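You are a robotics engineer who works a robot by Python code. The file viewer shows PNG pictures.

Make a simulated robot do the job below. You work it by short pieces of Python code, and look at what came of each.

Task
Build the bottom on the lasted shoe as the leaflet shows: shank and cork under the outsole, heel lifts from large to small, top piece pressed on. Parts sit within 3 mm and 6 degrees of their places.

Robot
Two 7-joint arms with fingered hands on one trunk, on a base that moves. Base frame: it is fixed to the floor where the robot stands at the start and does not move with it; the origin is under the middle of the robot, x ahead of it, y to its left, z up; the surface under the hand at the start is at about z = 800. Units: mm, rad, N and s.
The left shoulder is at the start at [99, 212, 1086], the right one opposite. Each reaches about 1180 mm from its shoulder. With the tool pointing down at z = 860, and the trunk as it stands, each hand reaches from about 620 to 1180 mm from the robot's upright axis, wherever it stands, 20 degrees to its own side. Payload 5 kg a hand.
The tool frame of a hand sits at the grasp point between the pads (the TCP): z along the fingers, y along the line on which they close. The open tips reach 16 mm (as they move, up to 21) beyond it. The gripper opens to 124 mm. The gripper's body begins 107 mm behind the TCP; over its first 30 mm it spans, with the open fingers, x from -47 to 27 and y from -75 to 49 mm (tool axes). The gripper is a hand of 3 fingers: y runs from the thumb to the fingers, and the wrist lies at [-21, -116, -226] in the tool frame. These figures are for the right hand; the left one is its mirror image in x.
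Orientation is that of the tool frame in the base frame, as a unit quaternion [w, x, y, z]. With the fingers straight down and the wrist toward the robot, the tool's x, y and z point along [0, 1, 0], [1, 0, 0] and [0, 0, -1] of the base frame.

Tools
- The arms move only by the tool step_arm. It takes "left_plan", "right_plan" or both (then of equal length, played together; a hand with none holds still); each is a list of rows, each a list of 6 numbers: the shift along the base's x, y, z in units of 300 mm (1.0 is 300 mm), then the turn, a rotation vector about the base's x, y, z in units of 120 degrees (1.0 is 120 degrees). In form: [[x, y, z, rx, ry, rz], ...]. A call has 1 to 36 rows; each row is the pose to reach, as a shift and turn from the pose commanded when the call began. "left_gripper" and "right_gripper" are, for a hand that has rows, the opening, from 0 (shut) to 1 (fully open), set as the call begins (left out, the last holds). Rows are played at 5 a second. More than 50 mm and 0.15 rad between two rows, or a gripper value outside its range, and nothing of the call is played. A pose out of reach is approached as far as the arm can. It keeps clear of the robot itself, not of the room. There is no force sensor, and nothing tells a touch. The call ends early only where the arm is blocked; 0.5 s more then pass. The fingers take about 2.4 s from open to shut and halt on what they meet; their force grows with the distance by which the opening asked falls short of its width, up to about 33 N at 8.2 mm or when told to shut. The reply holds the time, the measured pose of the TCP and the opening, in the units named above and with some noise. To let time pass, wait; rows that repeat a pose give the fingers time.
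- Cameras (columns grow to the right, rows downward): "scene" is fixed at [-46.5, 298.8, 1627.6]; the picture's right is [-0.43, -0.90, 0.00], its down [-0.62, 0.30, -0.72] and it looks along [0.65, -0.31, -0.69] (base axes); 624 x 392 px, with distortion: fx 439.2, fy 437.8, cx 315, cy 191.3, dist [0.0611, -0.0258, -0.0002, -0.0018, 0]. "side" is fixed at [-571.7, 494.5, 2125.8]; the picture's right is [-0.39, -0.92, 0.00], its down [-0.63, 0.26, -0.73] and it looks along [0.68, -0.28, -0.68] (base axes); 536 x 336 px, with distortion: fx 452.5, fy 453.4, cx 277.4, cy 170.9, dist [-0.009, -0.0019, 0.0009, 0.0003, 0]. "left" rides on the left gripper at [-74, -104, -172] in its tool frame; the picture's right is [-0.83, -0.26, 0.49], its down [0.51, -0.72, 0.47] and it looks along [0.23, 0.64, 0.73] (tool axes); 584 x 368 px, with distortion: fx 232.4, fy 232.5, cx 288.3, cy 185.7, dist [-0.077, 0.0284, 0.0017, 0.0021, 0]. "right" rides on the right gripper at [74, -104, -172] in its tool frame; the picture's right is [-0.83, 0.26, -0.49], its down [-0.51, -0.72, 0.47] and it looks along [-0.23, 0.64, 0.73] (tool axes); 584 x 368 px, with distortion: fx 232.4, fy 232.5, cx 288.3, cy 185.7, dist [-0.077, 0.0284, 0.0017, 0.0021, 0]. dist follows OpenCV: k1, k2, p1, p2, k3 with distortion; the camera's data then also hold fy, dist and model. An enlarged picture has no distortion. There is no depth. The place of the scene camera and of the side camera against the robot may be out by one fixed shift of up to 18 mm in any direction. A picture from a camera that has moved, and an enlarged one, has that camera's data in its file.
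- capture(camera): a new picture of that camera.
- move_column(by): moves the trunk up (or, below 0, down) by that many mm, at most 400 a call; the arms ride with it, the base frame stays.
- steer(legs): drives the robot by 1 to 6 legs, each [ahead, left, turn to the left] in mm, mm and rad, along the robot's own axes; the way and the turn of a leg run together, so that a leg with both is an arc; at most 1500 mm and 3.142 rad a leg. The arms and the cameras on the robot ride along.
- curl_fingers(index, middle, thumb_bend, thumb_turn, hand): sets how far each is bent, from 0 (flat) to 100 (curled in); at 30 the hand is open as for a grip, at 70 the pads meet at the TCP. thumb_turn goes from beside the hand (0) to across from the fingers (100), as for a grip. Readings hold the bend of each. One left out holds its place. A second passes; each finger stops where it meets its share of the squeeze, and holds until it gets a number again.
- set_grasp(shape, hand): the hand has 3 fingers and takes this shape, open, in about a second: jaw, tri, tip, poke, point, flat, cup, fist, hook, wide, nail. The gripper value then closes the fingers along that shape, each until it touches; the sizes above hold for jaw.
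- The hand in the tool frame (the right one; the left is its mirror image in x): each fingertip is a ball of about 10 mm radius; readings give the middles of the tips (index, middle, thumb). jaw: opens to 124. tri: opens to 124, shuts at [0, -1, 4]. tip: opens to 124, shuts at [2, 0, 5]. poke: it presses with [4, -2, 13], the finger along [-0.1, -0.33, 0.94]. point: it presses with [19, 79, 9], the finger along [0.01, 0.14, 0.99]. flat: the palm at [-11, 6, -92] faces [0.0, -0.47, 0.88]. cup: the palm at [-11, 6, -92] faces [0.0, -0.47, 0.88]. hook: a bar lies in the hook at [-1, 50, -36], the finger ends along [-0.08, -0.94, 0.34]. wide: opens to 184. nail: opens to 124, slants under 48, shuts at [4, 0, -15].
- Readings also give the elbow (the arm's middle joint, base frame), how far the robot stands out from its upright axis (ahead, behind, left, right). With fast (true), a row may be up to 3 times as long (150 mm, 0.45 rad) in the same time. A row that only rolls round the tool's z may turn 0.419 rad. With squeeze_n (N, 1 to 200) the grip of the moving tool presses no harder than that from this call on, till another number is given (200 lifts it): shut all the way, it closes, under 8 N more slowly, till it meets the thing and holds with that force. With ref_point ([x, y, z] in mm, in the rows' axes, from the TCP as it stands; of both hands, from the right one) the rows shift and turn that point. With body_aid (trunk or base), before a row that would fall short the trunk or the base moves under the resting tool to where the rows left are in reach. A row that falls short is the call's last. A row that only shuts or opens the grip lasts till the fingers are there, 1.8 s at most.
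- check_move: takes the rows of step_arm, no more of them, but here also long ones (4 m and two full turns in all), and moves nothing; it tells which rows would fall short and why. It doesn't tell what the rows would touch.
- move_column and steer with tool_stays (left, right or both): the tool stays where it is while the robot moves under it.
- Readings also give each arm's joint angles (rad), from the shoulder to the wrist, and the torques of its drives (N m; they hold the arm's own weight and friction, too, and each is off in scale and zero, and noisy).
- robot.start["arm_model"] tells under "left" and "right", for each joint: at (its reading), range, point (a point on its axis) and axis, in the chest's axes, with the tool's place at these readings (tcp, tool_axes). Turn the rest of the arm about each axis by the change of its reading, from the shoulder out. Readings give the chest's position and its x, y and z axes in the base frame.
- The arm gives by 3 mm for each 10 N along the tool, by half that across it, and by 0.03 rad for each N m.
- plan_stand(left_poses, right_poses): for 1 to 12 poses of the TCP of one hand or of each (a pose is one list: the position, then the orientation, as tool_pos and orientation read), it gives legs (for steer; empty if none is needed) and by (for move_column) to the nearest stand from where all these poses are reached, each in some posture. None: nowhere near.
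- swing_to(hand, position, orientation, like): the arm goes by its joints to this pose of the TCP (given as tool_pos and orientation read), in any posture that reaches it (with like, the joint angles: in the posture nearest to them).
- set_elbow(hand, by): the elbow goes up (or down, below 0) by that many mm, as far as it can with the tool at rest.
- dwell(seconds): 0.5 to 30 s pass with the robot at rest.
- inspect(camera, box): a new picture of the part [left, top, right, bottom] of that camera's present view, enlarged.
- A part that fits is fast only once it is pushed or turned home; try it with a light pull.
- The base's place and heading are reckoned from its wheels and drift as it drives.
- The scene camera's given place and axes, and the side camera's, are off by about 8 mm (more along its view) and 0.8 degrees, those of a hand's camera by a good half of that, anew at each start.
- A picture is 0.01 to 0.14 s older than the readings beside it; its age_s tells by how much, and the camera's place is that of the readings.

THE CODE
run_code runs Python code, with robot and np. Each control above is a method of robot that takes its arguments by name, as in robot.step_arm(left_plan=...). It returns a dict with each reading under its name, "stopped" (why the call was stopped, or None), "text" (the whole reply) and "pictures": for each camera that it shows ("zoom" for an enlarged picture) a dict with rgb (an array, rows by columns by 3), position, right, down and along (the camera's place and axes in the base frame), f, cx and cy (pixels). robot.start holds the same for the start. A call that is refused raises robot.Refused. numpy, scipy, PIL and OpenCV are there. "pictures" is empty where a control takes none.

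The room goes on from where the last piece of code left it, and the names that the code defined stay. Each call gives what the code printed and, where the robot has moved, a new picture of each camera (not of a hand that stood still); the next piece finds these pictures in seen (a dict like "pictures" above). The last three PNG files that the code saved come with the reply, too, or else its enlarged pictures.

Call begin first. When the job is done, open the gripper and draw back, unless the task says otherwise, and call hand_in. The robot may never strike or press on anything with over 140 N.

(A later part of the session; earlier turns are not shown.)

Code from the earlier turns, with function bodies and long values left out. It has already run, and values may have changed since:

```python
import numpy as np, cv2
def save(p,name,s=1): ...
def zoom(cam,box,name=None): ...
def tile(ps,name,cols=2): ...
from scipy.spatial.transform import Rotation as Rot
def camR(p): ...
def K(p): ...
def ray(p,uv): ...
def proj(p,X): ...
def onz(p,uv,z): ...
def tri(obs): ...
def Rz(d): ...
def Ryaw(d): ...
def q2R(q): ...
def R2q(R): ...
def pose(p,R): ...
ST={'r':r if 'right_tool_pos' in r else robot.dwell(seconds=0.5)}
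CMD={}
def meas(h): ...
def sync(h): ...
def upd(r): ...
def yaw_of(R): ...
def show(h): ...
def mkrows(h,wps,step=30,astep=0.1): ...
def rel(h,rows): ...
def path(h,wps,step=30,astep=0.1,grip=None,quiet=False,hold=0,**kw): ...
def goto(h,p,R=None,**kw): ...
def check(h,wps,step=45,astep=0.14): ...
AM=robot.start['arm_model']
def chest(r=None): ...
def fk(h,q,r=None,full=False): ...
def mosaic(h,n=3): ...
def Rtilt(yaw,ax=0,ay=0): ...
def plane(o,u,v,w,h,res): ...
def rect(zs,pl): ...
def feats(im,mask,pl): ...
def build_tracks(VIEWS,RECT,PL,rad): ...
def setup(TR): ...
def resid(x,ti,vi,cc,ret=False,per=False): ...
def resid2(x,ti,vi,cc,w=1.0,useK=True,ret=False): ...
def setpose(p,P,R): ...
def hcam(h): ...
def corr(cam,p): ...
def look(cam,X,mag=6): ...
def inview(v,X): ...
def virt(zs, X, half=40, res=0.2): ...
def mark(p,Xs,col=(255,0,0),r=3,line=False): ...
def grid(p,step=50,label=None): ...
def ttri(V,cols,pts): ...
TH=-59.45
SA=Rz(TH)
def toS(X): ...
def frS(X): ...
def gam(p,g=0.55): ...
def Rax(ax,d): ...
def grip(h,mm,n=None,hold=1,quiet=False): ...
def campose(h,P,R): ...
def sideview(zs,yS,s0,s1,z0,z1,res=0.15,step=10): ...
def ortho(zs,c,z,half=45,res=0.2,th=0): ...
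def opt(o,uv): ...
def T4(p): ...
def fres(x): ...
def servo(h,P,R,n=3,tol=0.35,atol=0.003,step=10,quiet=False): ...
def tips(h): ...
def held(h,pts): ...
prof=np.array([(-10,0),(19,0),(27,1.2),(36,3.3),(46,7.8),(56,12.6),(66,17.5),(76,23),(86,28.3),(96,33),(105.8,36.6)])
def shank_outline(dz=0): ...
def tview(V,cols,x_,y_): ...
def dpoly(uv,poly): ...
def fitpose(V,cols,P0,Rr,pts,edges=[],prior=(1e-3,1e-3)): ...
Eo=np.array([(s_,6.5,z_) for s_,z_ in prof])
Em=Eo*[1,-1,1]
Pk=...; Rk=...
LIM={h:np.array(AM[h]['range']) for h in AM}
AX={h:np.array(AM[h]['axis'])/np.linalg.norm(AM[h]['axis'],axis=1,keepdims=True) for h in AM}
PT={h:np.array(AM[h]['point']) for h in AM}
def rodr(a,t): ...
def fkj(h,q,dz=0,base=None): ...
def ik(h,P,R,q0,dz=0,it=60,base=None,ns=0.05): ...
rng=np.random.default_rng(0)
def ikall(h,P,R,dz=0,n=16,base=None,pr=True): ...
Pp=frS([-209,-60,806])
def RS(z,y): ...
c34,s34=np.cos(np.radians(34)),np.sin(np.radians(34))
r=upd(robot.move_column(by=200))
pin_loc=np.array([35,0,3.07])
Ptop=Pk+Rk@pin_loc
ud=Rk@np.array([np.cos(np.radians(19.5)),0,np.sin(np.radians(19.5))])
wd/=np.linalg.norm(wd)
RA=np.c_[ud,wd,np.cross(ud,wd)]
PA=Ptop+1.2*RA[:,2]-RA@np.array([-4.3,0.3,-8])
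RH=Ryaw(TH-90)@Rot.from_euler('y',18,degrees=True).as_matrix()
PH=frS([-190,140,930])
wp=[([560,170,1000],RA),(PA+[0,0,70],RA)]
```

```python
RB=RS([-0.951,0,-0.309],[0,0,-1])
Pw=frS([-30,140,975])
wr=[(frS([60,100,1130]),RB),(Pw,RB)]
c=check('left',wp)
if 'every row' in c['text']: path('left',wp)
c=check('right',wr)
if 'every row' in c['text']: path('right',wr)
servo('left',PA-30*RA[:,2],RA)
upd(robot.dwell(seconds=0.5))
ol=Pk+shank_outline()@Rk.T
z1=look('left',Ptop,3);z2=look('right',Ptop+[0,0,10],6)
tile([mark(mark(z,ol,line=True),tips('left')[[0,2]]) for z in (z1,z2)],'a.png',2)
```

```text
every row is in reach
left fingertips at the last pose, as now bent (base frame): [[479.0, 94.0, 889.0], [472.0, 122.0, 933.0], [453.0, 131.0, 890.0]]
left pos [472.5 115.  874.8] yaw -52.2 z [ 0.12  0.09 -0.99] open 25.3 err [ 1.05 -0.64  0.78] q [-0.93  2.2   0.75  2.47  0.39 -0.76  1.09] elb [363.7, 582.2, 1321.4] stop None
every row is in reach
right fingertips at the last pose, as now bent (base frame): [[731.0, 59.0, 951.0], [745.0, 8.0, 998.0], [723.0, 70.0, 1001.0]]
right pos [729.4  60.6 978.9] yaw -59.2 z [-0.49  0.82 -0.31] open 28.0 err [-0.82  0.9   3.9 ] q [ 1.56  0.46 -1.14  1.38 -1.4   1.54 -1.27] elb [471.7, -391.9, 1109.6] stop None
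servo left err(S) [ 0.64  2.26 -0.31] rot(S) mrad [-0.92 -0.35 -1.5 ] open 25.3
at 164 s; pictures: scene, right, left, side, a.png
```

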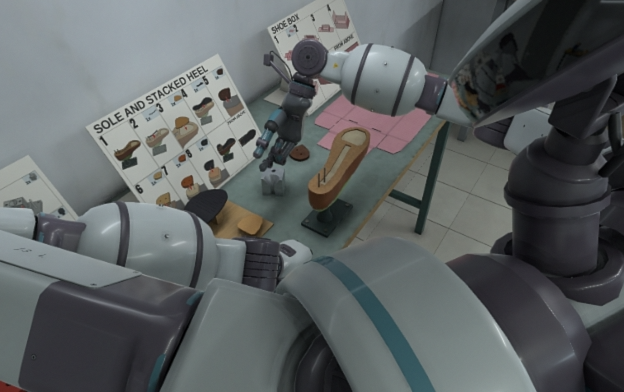

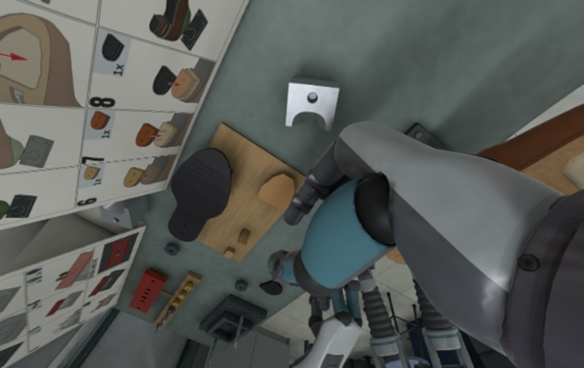

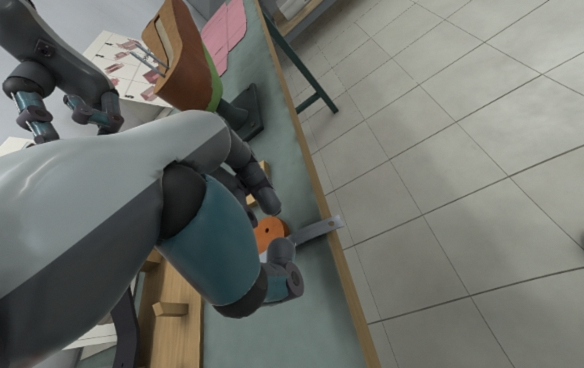

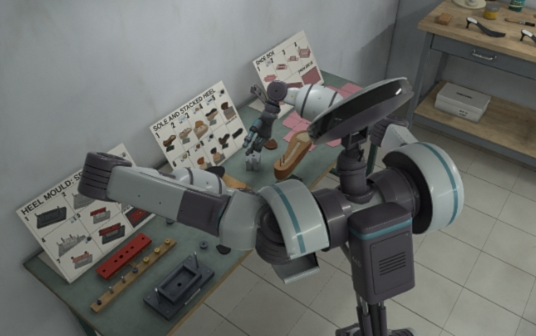

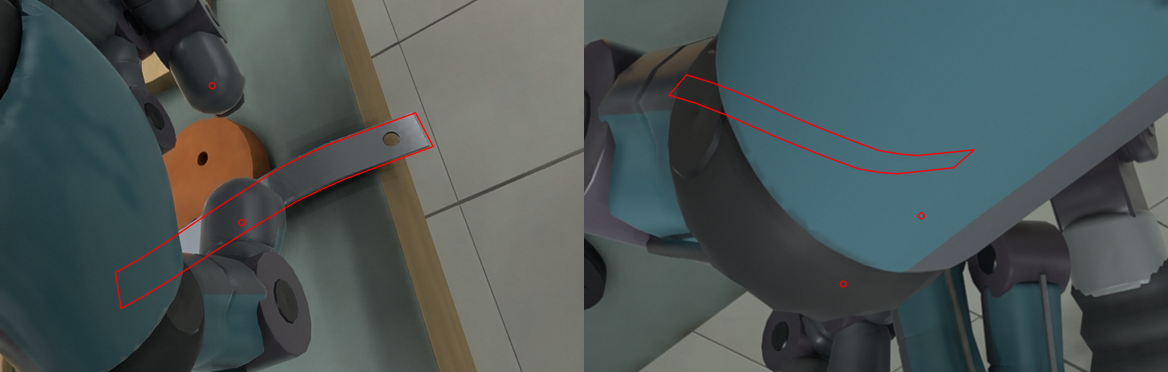

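```python
show('left')
r=upd(robot.move_column(by=70,tool_stays='both'));print(r['stopped'],r['trunk travel left (down, up)'],r['chest position'])
sync('left');sync('right');show('left');show('right')
p,R=frS([-20,90,1000]),Rz(38)@RB
cp=campose('right',p,R);print(toS(cp['position']),proj(cp,Ptop))
```

```text
left pos [470.3 113.6 833.4] yaw -52.4 z [ 0.11  0.09 -0.99] open 25.3 err [ 1.56 -0.55  1.05] q [-0.97  2.26  0.68  2.42  0.25 -0.74  1.21] elb [386.7, 566.1, 1310.2] stop None
None [-538.0, 25.0] [8.1, -0.5, 1357.9]
left pos [468.3 115.4 833.2] yaw -52.4 z [ 0.11  0.09 -0.99] open 25.3 err [0. 0. 0.] q [-1.15  2.5   0.49  2.24 -0.06 -0.67  1.63] elb [416.9, 483.4, 1398.4] stop None
right pos [729.   60.5 978.4] yaw -59.4 z [-0.49  0.82 -0.31] open 28.0 err [0. 0. 0.] q [ 1.36  0.4  -1.22  1.17 -1.4   1.47 -1.44] elb [444.4, -365.1, 1173.4] stop None
[  41.41  232.22 1154.6 ] [[235.12 236.41]]
at 166 s; pictures: scene, side
```

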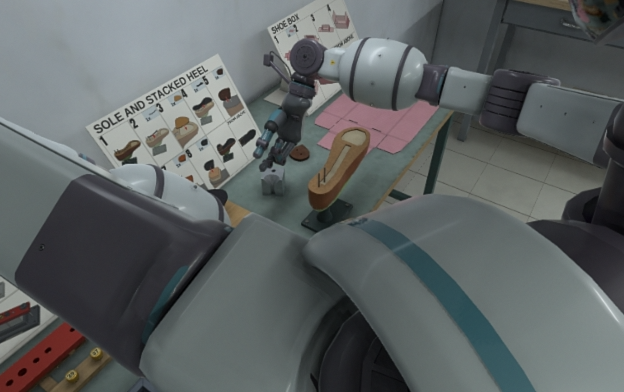

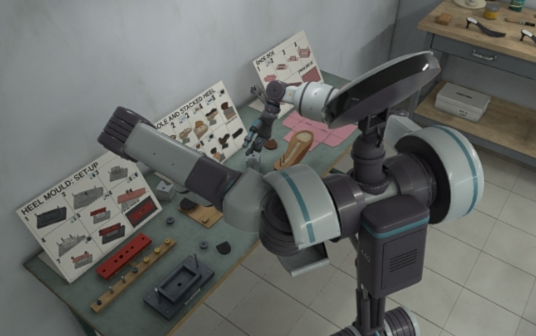

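```python
goto('left',CMD['left'][0]+[0,0,30])
r=upd(robot.set_elbow(hand='left',by=-130));print(r['stopped']);sync('left');show('left')
c=check('left',[(PA,RA),(PA+[0,0,25],RA),(frS([-250,50,835]),Rz(-50)@RA),(PH,RH)])
c=check('right',[(p,R)])
if 'every row' in c['text']: goto('right',p,R)
servo('left',PA-12*RA[:,2],RA)
upd(robot.dwell(seconds=0.5));show('left')
z1=look('left',Ptop,4);z2=look('right',Ptop+[0,0,10],6)
tile([mark(mark(z,ol,line=True),tips('left')[[0,2]]) for z in (z1,z2)],'a.png',2)
```

```text
left pos [468.  115.1 861.6] yaw -52.3 z [ 0.11  0.09 -0.99] open 25.3 err [-0.3 -0.3 -1.6] q [-1.1   2.47  0.5   2.28  0.02 -0.66  1.56] elb [411.1, 494.2, 1416.7] stop None
None
left pos [468.3 115.  861.9] yaw -52.3 z [ 0.11  0.1  -0.99] open 25.3 err [0. 0. 0.] q [-1.16  2.41  0.58  2.28  0.09 -0.66  1.43] elb [393.0, 515.1, 1396.4] stop None
left hand would fall short: row 2 (row 2: joint 1, 2 at its end (1 is at the shoulder); short by 14.0 mm and 0.0 rad; another posture of the arm reaches the last pose; with body_aid the robot looks for a place from which the rows are in reach)
left fingertips at the last pose, as now bent (base frame): [[625.0, 193.0, 944.0], [650.0, 203.0, 988.0], [665.0, 215.0, 945.0]]
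every row is in reach
right fingertips at the last pose, as now bent (base frame): [[694.0, 26.0, 974.0], [736.0, -6.0, 1021.0], [682.0, 30.0, 1024.0]]
right pos [691.5  25.8 998.6] yaw -21.5 z [-0.88  0.35 -0.31] open 28.0 err [-0.74  0.13 -1.4 ] q [ 1.47  0.25 -1.31  0.92 -1.4   1.83 -2.07] elb [475.4, -295.1, 1213.4] stop None
servo left err(S) [0.36 1.43 4.3 ] rot(S) mrad [ 0.63 -2.71 -1.69] open 25.3
left pos [471.  115.1 819.7] yaw -52.4 z [ 0.11  0.09 -0.99] open 25.3 err [ 0.85  1.74 12.61] q [-1.16  2.56  0.44  2.21 -0.15 -0.67  1.75] elb [431.4, 464.3, 1401.4] stop None
at 172 s; pictures: scene, right, left, side, a.png
```

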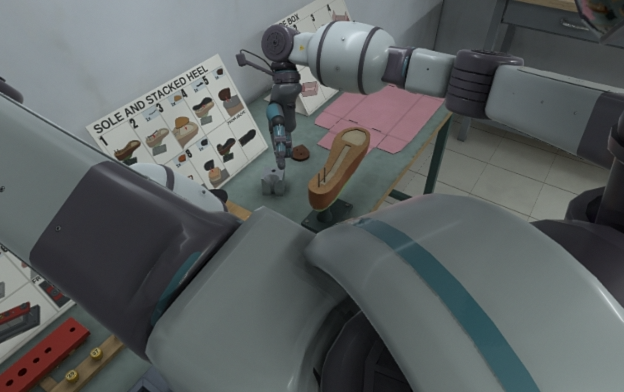

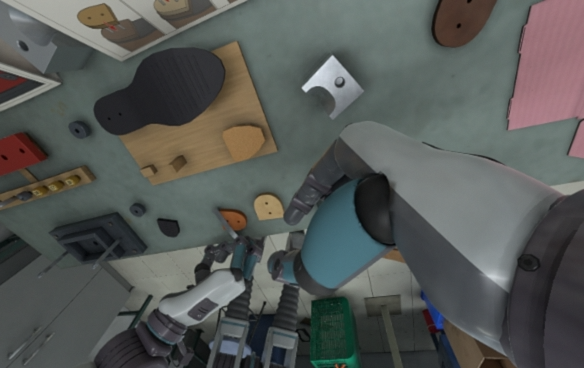

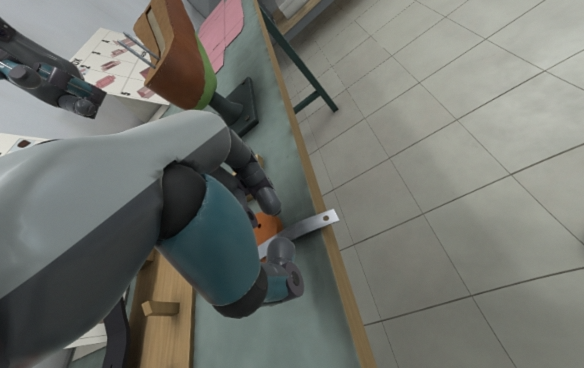

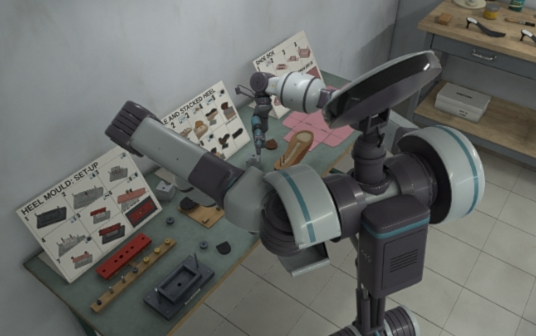

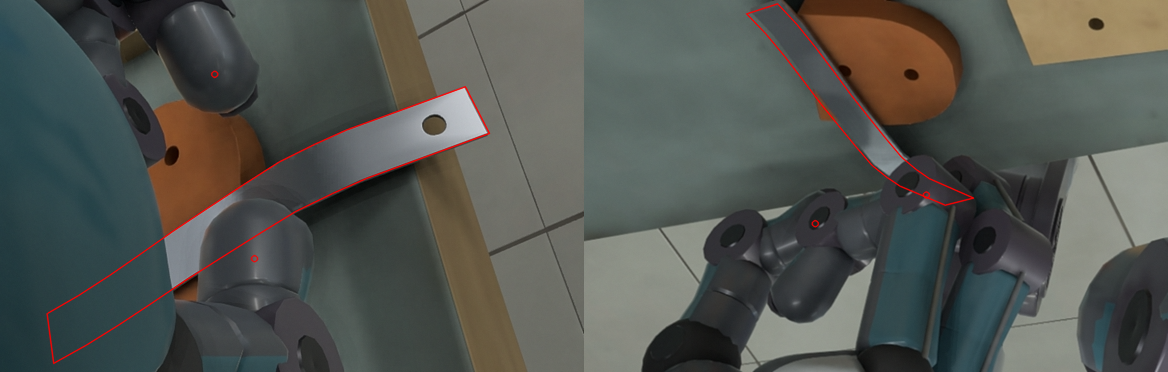

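```python
goto('left',PA+[0,0,80],RA)
goto('right',Pw+[60,-100,120],RB)
goto('left',[520,260,1080],RA)
print('pick');ikall('left',PA,RA,n=30)
print('handover');ikall('left',PH,RH,n=30)
print('here');ikall('left',[520,260,1080],RA,n=30)
```

```text
left pos [470.8 116.9 895.7] yaw -52.5 z [ 0.12  0.09 -0.99] open 25.3 err [-0.65  1.26 11.68] q [-1.01  2.46  0.48  2.33  0.05 -0.63  1.56] elb [399.5, 499.2, 1451.6] stop None
right pos [ 791.3  -39.9 1095.4] yaw -59.6 z [-0.48  0.82 -0.31] open 28.0 err [1.08 0.4  0.4 ] q [ 1.52  0.44 -1.17  1.01 -1.32  1.67 -1.54] elb [461.4, -384.2, 1243.4] stop None
left pos [ 520.4  262.4 1089.8] yaw -52.6 z [ 0.11  0.08 -0.99] open 25.3 err [0.4 2.4 9.8] q [-0.25  2.43 -0.    2.31  0.26 -0.04  1.44] elb [221.3, 524.8, 1661.0] stop None
pick
    left [ 0.14  0.48 -0.36  2.18  0.54 -1.23 -0.38] margin 0.33 elb [ 24. 423. 924.] wr [ 392.  200. 1030.]
    left [ 0.92  0.99 -1.4   2.18  0.46 -0.82  0.45] margin 0.33 elb [ 217.  593. 1137.] wr [ 392.  200. 1030.]
    left [ 0.06  0.2  -0.15  2.18 -2.67  1.39  2.47] margin 0.19 elb [-15. 299. 885.] wr [ 392.  200. 1030.]
    left [ 1.1   1.   -1.61  2.18 -2.73  0.78 -2.56] margin 0.13 elb [ 246.  595. 1171.] wr [ 392.  200. 1030.]
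handover
    left [ 1.45  0.82 -1.48  1.46 -1.07  1.43  0.96] margin 0.58 elb [ 359.  535. 1239.] wr [ 724.  299. 1151.]
    left [ 1.32  0.8  -1.27  1.46  1.96 -1.52 -2.14] margin 0.49 elb [ 348.  529. 1200.] wr [ 724.  299. 1151.]
    left [-1.1   2.52  0.67  1.46 -0.38  1.08  0.55] margin 0.04 elb [ 422.  470. 1427.] wr [ 724.  299. 1151.]
    left [ 2.   -0.39  2.38  1.46  1.26  1.59 -0.46] margin 0.01 elb [ 473.   53. 1421.] wr [ 724.  299. 1151.]
here
    left [-0.41  2.01  0.34  2.31  1.33 -0.46  0.19] margin 0.21 elb [ 178.  639. 1508.] wr [ 440.  345. 1306.]
    left [ 1.09  1.35 -0.93  2.31  1.3  -0.99 -0.02] margin 0.21 elb [ 141.  671. 1284.] wr [ 440.  345. 1306.]
    left [ 1.64  1.39 -1.54  2.31  1.32 -0.86  0.03] margin 0.21 elb [ 146.  675. 1338.] wr [ 440.  345. 1306.]
    left [ 0.5   0.68  0.01  2.31 -2.06  1.7   2.84] margin 0.17 elb [ 160.  511. 1006.] wr [ 440.  345. 1306.]
    left [-0.29  2.41  0.02  2.31  0.32 -0.07  1.38] margin 0.15 elb [ 230.  530. 1649.] wr [ 440.  345. 1306.]
    left [ 2.52 -0.38  2.51  2.31  1.89  1.21  0.36] margin 0.02 elb [ 381.   52. 1633.] wr [ 440.  345. 1306.]
at 178 s; pictures: scene, right, left, side
```

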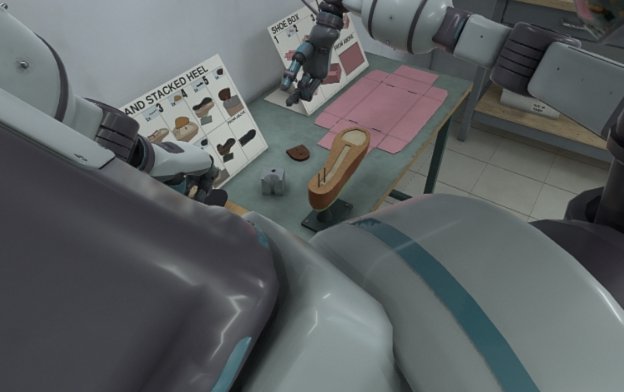

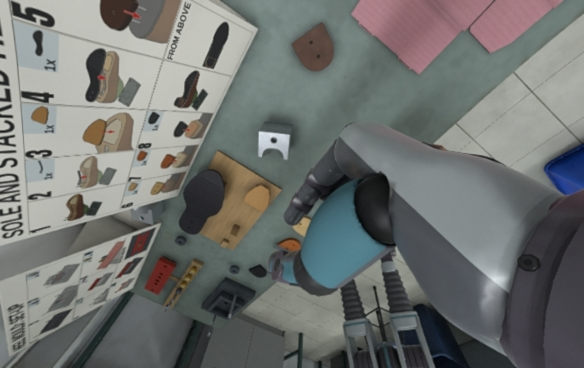

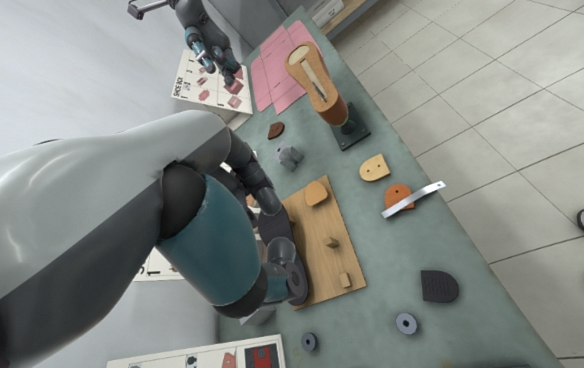

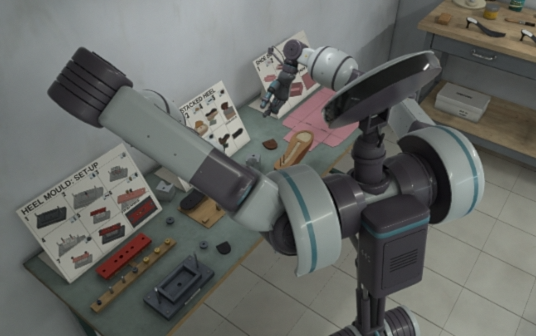

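```python
def swing(h,p,R,like=None):
    kw={} if like is None else dict(like=[float(x) for x in like])
    try:
        r=upd(robot.swing_to(hand=h,position=[float(x) for x in p],orientation=R2q(R),**kw))
    except robot.Refused as e:
        print('refused',e);return False
    sync('left');sync('right');show(h);return not r['stopped']
sync('left')
if swing('left',[520,260,1090],RA,[1.2,1.35,-1.05,2.31,1.3,-0.97,0]):
    c=check('left',[(PA+[0,0,80],RA),(PA,RA),(PA+[0,0,25],RA),(frS([-250,50,835]),Rz(-50)@RA),(PH,RH)])
```

```text
left pos [ 519.6  260.1 1089.6] yaw -52.1 z [ 0.12  0.09 -0.99] open 25.3 err [0. 0. 0.] q [ 1.18  1.36 -0.99  2.32  1.32 -0.99 -0.  ] elb [144.1, 672.2, 1293.1] stop None
every row is in reach
left fingertips at the last pose, as now bent (base frame): [[626.0, 194.0, 943.0], [650.0, 204.0, 988.0], [665.0, 216.0, 945.0]]
at 183 s; pictures: scene, side
```

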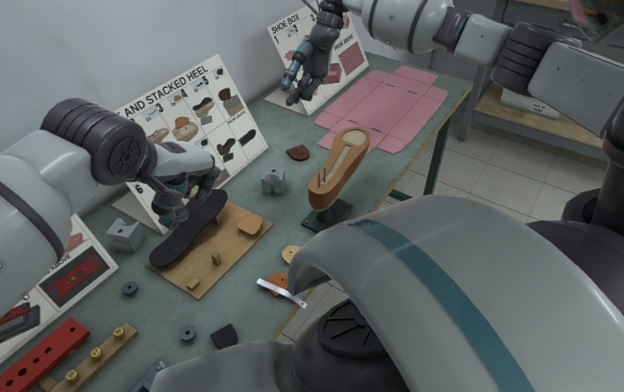

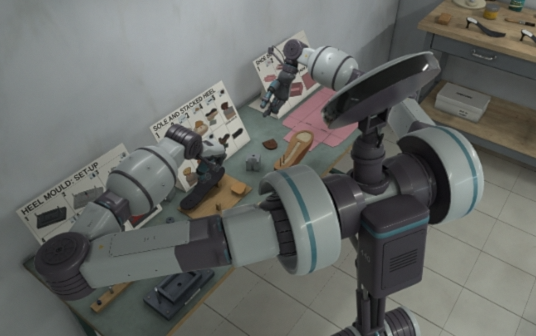

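```python
_path=path
def path(h,wps,**kw):
    ok=_path(h,wps,**kw)
    if np.linalg.norm(meas(h)[0]-CMD[h][0])>4.5: print('NOTE: off by',meas(h)[0]-CMD[h][0])
    return ok
# shank frame in the left tool frame, as planned
def relpose(Pa,Ra,Pb,Rb): return (Pb-Pa)@Ra,Ra.T@Rb
sk_t=relpose(PA,RA,Pk,Rk)
def Bpose(Pk_,Rk_,s_=98.5):
    z_=np.interp(s_,prof[:,0],prof[:,1]);a_=np.radians(20)
    u_=Rk_@np.array([np.cos(a_),0,np.sin(a_)]);n_=Rk_@np.array([-np.sin(a_),0,np.cos(a_)])
    R=np.c_[np.cross(n_,-u_),n_,-u_]
    return Pk_+Rk_@np.array([s_,0,z_])+0.6*n_-R@np.array([0.8,0,4.0]),R
PB,RB=Bpose(PH+RH@sk_t[0],RH@sk_t[1]);print(toS(PB),SA.T@RB)
goto('left',PA+[0,0,60],RA)
goto('right',PB-70*RB[:,2],RB)
t0=ST['r']['time_s']
path('left',[(frS([-240,40,875]),Rz(-45)@RA),(PH,RH)],step=25,astep=0.12);print(ST['r']['time_s']-t0)
show('right')
goto('right',PB,RB,step=20);print(ST['r']['time_s']-t0)
show('left')
c_=held('left',sk_t[0]+shank_outline()@sk_t[1].T)
z1=look('right',PB,2.5);z2=look('left',PB,2.5);z3=look('scene',PB,5)
tile([mark(z,c_,line=True) for z in (z1,z2,z3)],'a.png',2)
```

```text
[-123.79  138.65  952.26] [[ 0.01  0.3  -0.95]
 [ 1.   -0.03  0.  ]
 [-0.03 -0.95 -0.3 ]]
left pos [471.7 114.7 865.7] yaw -52.7 z [ 0.12  0.09 -0.99] open 25.3 err [ 0.25 -0.94  1.68] q [ 0.85  1.01 -1.2   2.28  0.58 -0.95  0.34] elb [201.7, 598.9, 1132.8] stop None
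right pos [714.   82.4 972.9] yaw -64.6 z [-0.48  0.83 -0.29] open 28.0 err [-1.3   0.12 -0.41] q [ 1.35  0.38 -1.23  1.19 -1.39  1.46 -1.38] elb [440.4, -357.8, 1169.2] stop None
left pos [650.2 196.3 929.6] yaw -149.8 z [ 0.15 -0.27 -0.95] open 25.3 err [ 1.31 -1.19 -0.4 ] q [ 1.31  0.79 -1.26  1.46  1.96 -1.53 -2.14] elb [347.4, 528.8, 1198.5] stop None
3.5
right pos [715.6  82.3 972.9] yaw -64.9 z [-0.48  0.82 -0.29] open 28.0 err [ 0.3   0.02 -0.41] q [ 1.34  0.38 -1.23  1.19 -1.39  1.45 -1.39] elb [443.5, -358.2, 1170.5] stop None
right pos [680.3 137.8 952. ] yaw -64.4 z [-0.48  0.82 -0.3 ] open 28.0 err [-1.08 -1.98 -0.26] q [ 1.31  0.34 -1.26  1.25 -1.44  1.39 -1.3 ] elb [442.6, -337.6, 1153.2] stop None
4.800000000000011
left pos [649.9 197.5 931.4] yaw -149.6 z [ 0.15 -0.27 -0.95] open 25.3 err [1.01 0.01 1.4 ] q [ 1.31  0.79 -1.26  1.46  1.96 -1.53 -2.14] elb [347.4, 528.8, 1198.5] stop None
at 192 s; pictures: scene, right, left, side, a.png
```

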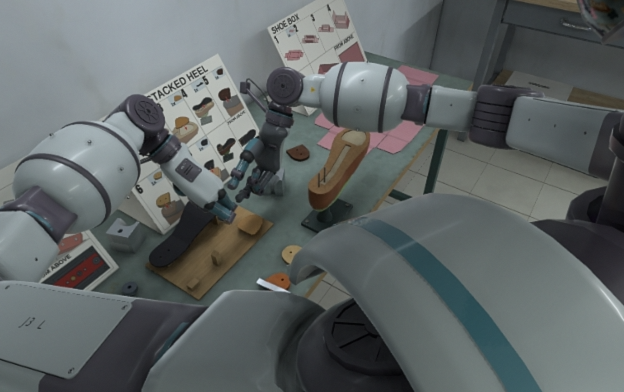

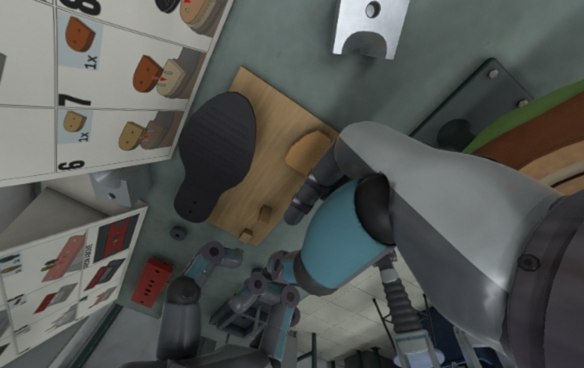

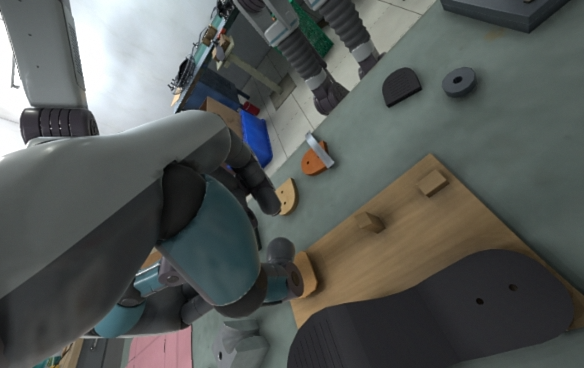

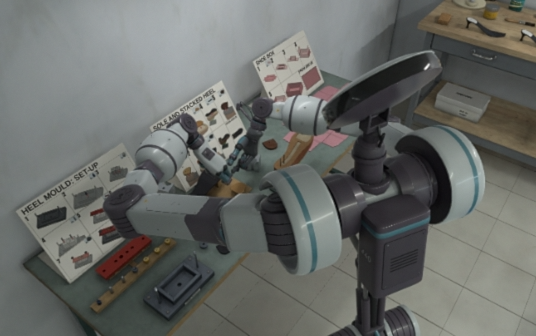

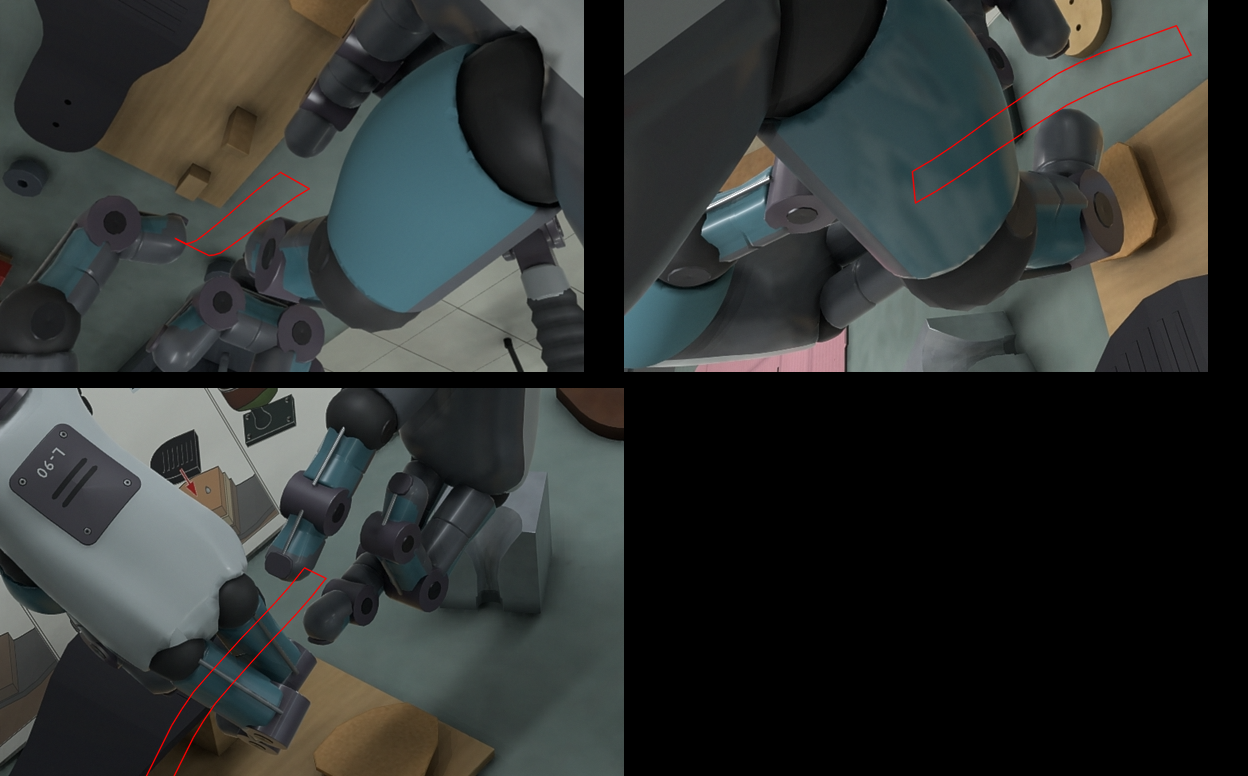

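```python
goto('right',PB-70*RB[:,2],RB,step=20)
path('left',[(frS([-240,40,890]),Rz(-45)@RA),(PA-60*RA[:,2],RA)],step=25,astep=0.12)
servo('left',PA-20*RA[:,2],RA)
servo('left',PA-4*RA[:,2],RA,n=2)
servo('left',PA,RA,n=3)
upd(robot.dwell(seconds=0.5));show('left');print(toS(tips('left')))
z1=look('left',Ptop,5);z2=look('left',Pk+Rk@np.array([15,0,0]),5)
tile([grid(mark(mark(z,ol,line=True),tips('left')[[0,2]])) for z in (z1,z2)],'a.png',2)
```

```text
right pos [715.9  82.7 972. ] yaw -64.5 z [-0.48  0.82 -0.29] open 28.0 err [ 0.6   0.42 -1.31] q [ 1.34  0.38 -1.23  1.18 -1.39  1.46 -1.39] elb [444.9, -357.0, 1170.0] stop None
left pos [464.5 111.  864.4] yaw -52.4 z [ 0.11  0.09 -0.99] open 25.3 err [-0.1   0.64  1.  ] q [ 0.88  1.01 -1.25  2.29  0.55 -0.95  0.38] elb [207.1, 599.0, 1140.2] stop None
servo left err(S) [-0.2   1.66 -0.11] rot(S) mrad [ 7.32 -0.61  6.64] open 25.3
servo left err(S) [0.38 1.06 1.62] rot(S) mrad [ 2.2  -4.93 -3.76] open 25.3
servo left err(S) [-0.06 -0.38 -0.82] rot(S) mrad [ 2.58 -3.11 -1.73] open 25.3
left pos [471.3 115.5 803. ] yaw -52.5 z [ 0.12  0.09 -0.99] open 25.3 err [0.83 0.18 0.63] q [ 0.82  0.98 -1.29  2.18  0.47 -0.84  0.38] elb [199.2, 588.5, 1119.2] stop None
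[[-187.05  -58.67  816.83]
 [-214.19  -51.34  860.66]
 [-231.96  -62.13  817.89]]
at 203 s; pictures: scene, right, left, side, a.png
```

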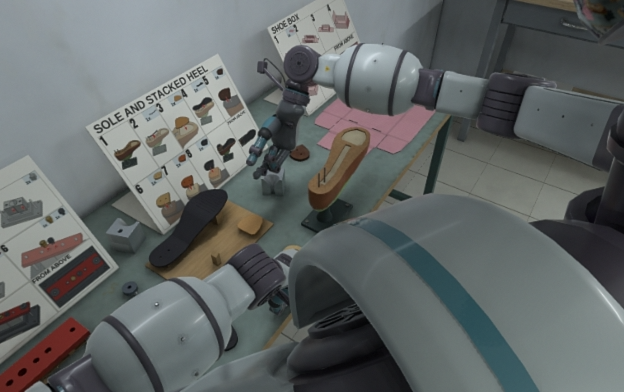

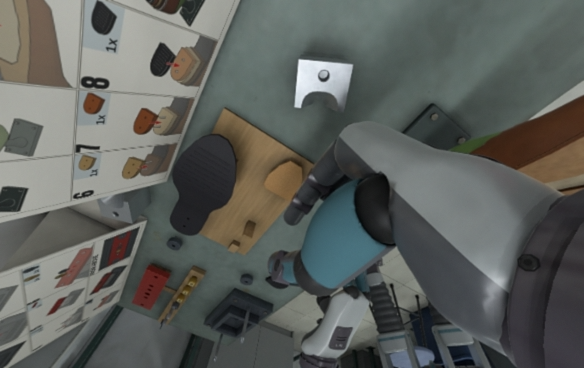

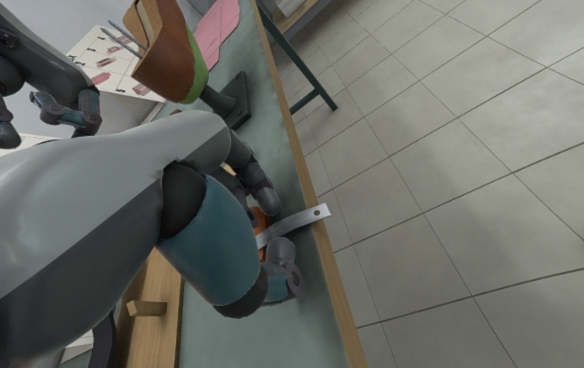

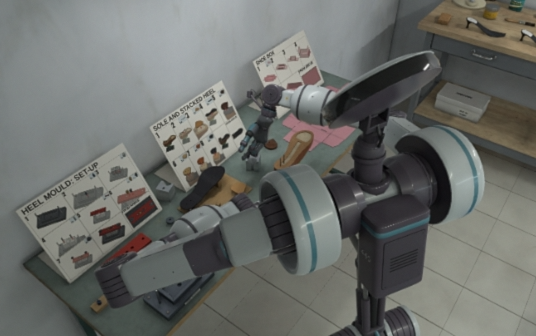

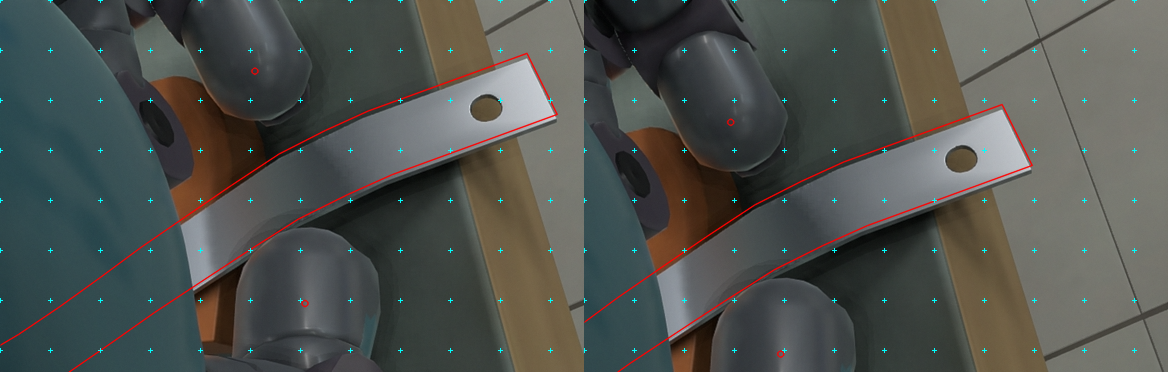

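```python
goto('left',CMD['left'][0]+[0,0,0.7],hold=1)
print(toS(tips('left')))
grip('left',0,n=5); upd(robot.dwell(seconds=0.5)); print(ST['r']['left_opening'],ST['r']['left_fingertips'],toS(tips('left')))
z1=look('left',Ptop,5)
tile([grid(mark(mark(z,ol,line=True),tips('left')[[0,2]])) for z in (z1,)],'a.png',1)
```

```text
left pos [471.3 115.4 803. ] yaw -52.5 z [ 0.12  0.09 -0.99] open 25.3 err [ 0.83  0.08 -0.07] q [ 0.82  0.98 -1.29  2.18  0.47 -0.84  0.38] elb [199.2, 588.5, 1119.2] stop None
[[-186.96  -58.72  816.83]
 [-214.11  -51.39  860.66]
 [-231.88  -62.18  817.89]]
opening 3.2 tips [[-7.1, 10.3, -14.2], [12.7, -3.4, -62.8], [-3.5, -16.0, -16.0]] bend [75.0, 96.0, 50.0, 100.0] None
3.2 [[-7.1, 10.3, -14.2], [13.4, -3.7, -68.1], [-3.5, -16.0, -16.0]] [[-197.97  -63.48  817.34]
 [-213.53  -52.87  873.62]
 [-224.49  -63.35  819.56]]
at 206 s; pictures: scene, left, side, a.png
```

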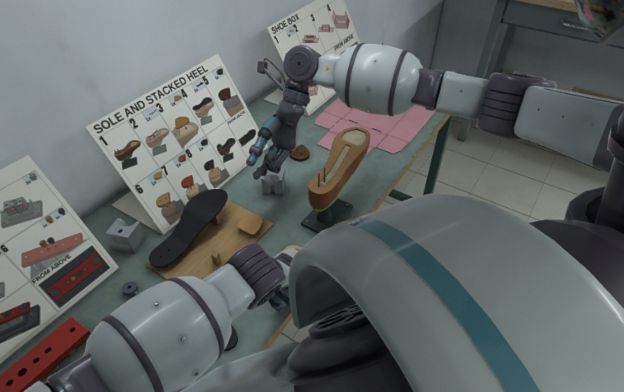

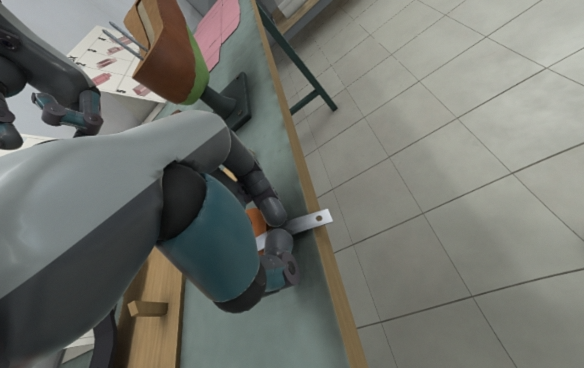

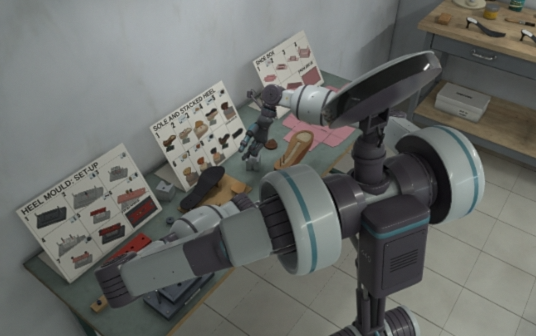

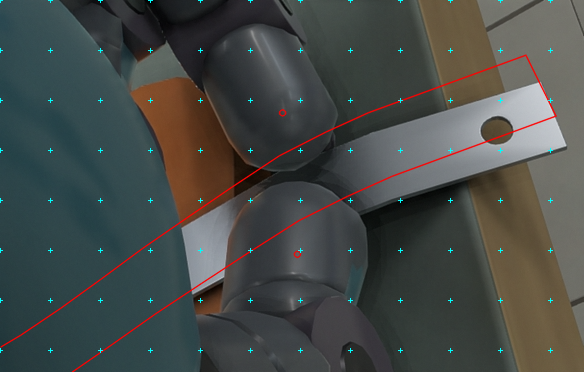

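```python
Pa,Ra=meas('left');c0,Rc=CMD['left']
path('left',[(c0+[0,0,7],Rc),(c0+SA@[-5,14,20],Rc),(c0+SA@[-60,75,20],Rc)],step=9)
print(ST['r']['left_opening'],ST['r']['left_fingertips'])
c_=held('left',sk_t[0]+shank_outline()@sk_t[1].T)
Xp=held('left',[[-4,0,-8]])[0]
za=look('left',Xp,5)
upd(robot.dwell(seconds=3));print(ST['r']['left_opening'],ST['r']['left_fingertips'])
zb=look('left',Xp,5)
tile([grid(mark(z,c_,line=True)) for z in (za,zb)],'a.png',2)
```

```text
left pos [505.4 204.5 821.7] yaw -52.6 z [ 0.12  0.09 -0.99] open 3.0 err [ 0.84 -0.61 -1.37] q [ 0.9   1.14 -1.3   2.13  0.69 -0.68  0.21] elb [176.3, 631.3, 1182.4] stop None
3.0 [[-7.1, 10.3, -14.2], [13.4, -3.7, -68.1], [-3.3, -14.9, -16.0]]
3.0 [[-7.1, 10.3, -14.2], [13.4, -3.7, -68.1], [-3.3, -14.9, -16.0]]
at 212 s; pictures: scene, left, side, a.png
```

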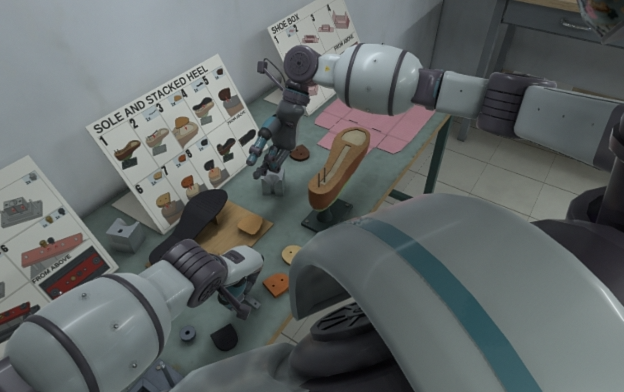

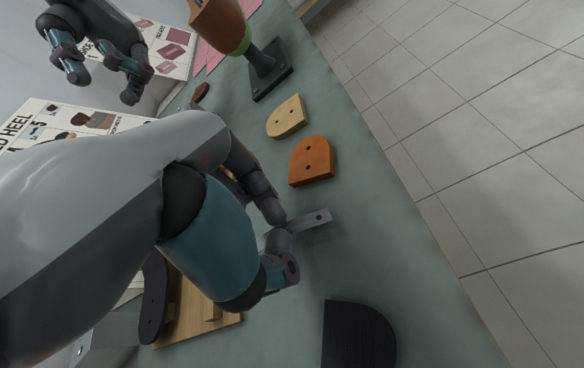

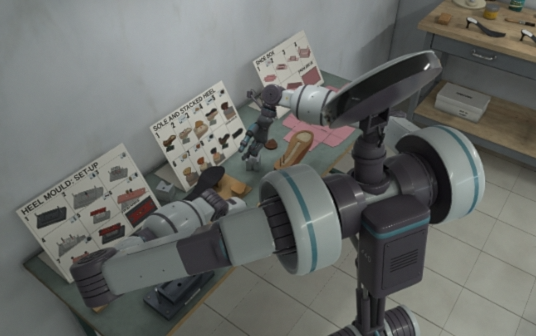

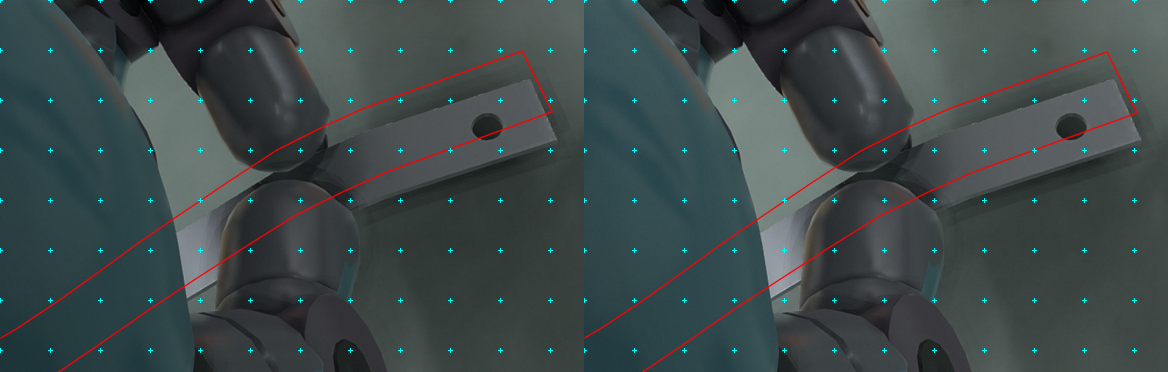

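```python
upd(robot.dwell(seconds=10));zc_=look('left',Xp,5)
dif=np.abs(zc_['rgb'].astype(float)-zb['rgb']).mean(2);print(ST['r']['left_opening'],'changed px',(dif>25).sum())
if (dif>25).sum()<800 and ST['r']['left_opening']>2:
    c0,Rc=CMD['left']
    path('left',[(c0+SA@[0,25,45],Rc),(frS([-240,90,890]),Rz(-45)@RA),(PH,RH)],step=10,astep=0.07)
    upd(robot.dwell(seconds=0.5));print(ST['r']['left_opening'],ST['r']['left_fingertips'])
    Pk2,Rk2=meas('left')[0]+meas('left')[1]@sk_t[0],meas('left')[1]@sk_t[1]
    Xm=Pk2+Rk2@np.array([55,0,12])
    V=[virt([look('right',Xm,3.5)],Xm,(70,55),0.2),virt([look('scene',Xm,6)],Xm,(70,55),0.2),virt([look('left',Pk2+Rk2@np.array([20,0,0]),3)],Xm,(70,55),0.2)]
    tile([grid(mark(z,Pk2+shank_outline()@Rk2.T,line=True)) for z in V],'a.png',2)
```

```text
3.0 changed px 0
left pos [649.6 196.9 931. ] yaw -149.7 z [ 0.16 -0.26 -0.95] open 3.4 err [ 0.71 -0.59  1.  ] q [ 1.34  0.8  -1.3   1.46  1.97 -1.51 -2.14] elb [352.9, 528.2, 1205.4] stop None
3.4 [[-5.7, 9.6, -14.4], [12.8, -3.2, -69.4], [-2.0, -16.1, -16.1]]
at 230 s; pictures: scene, left, side, a.png
```

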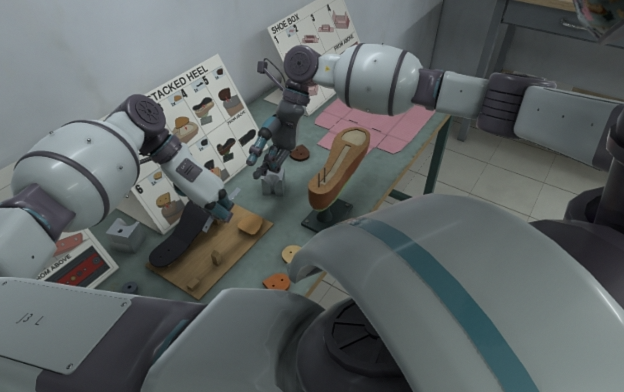

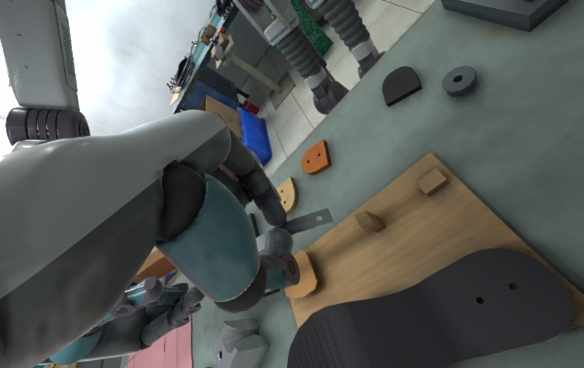

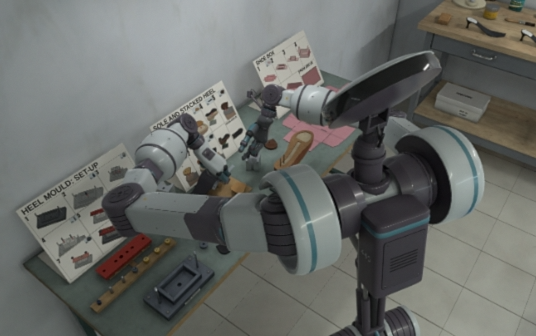

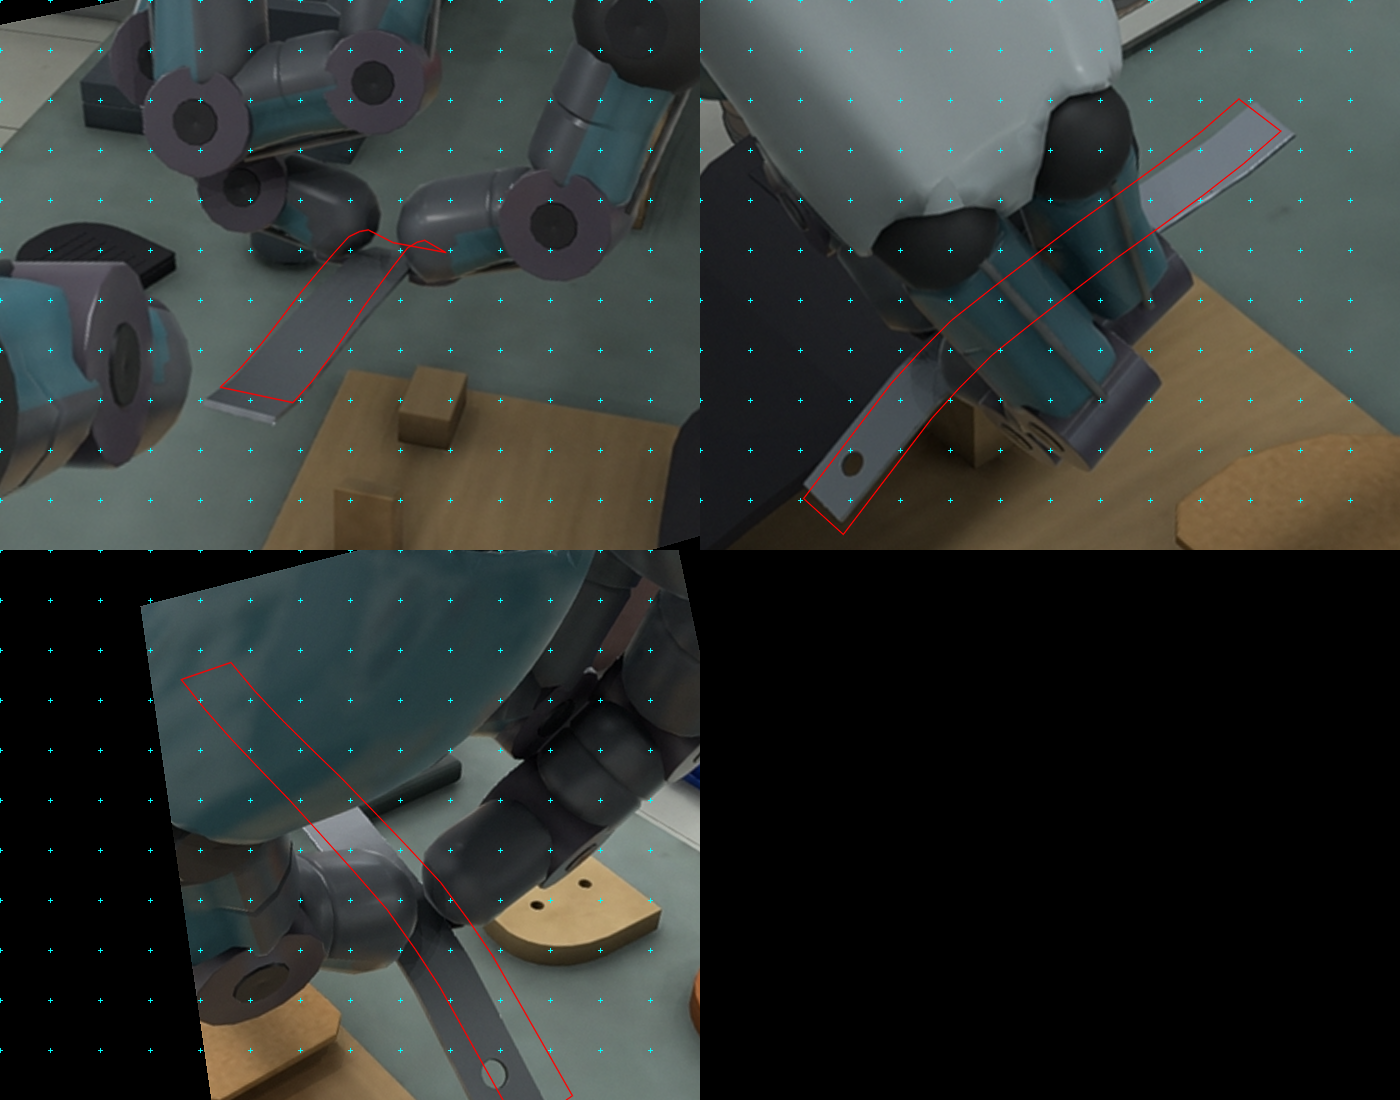

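```python
Pk2,Rk2=fitpose(V,2,Pk2,Rk2,[((105.8,6.5,36.6),(206,400)),((105.8,-6.5,36.6),(275,416)),((105.8,-6.5,36.6),(1257,101)),((105.8,6.5,36.6),(1294,134)),((-10,-6.5,0),(803,484)),((-10,6.5,0),(842,521)),((0,0,0),(852,463)),((0,0,0),(494,1073))],[(Eo,(357,807)),(Em,(398,960)),(Eo,(455,932))])
sk_t=relpose(*meas('left'),Pk2,Rk2)
PB,RB=Bpose(Pk2,Rk2);print(toS(PB),SA.T@RB)
goto('right',PB-30*RB[:,2],RB,step=15)
Pk2,Rk2=meas('left')[0]+meas('left')[1]@sk_t[0],meas('left')[1]@sk_t[1];PB,RB=Bpose(Pk2,Rk2)
servo('right',PB,RB,n=3)
upd(robot.dwell(seconds=0.5))
Pk2,Rk2=meas('left')[0]+meas('left')[1]@sk_t[0],meas('left')[1]@sk_t[1]
print('tips in shank frame',(tips('right')[[0,2]]-Pk2)@Rk2, 'TCP err',(meas('right')[0]-Bpose(Pk2,Rk2)[0])@RB)
Xm=Pk2+Rk2@np.array([85,0,27])
V=[virt([look('right',Xm,3.5)],Xm,(50,40),0.14),virt([look('scene',Xm,6)],Xm,(50,40),0.14)]
tile([grid(mark(mark(z,Pk2+shank_outline()@Rk2.T,line=True),tips('right')[[0,2]])) for z in V],'a.png',2)
```

```text
fit res [-0.9 -1.2  1.3  0.2 -2.   0.7  0.6  1.6  0.   0.2 -2.1  0.7  0.9  1.5 -2.5 -4.  -0.  -0.5  1.3]
[-120.4   137.31  951.86] [[ 0.06  0.3  -0.95]
 [ 1.   -0.03  0.05]
 [-0.02 -0.95 -0.3 ]]
right pos [694.  111.  960.2] yaw -65.9 z [-0.44  0.85 -0.3 ] open 28.0 err [-1.07  0.25 -0.69] q [ 1.32  0.39 -1.24  1.28 -1.43  1.38 -1.28] elb [436.3, -359.6, 1155.2] stop None
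servo right err(S) [ 1.12  0.56 -0.76] rot(S) mrad [-1.51  4.85  2.37] open 28.0
tips in shank frame [[ 87.88  -0.98  58.89]
 [108.75   0.46  11.91]] TCP err [ 0.42  1.42 -0.68]
at 233 s; pictures: scene, right, side, a.png
```

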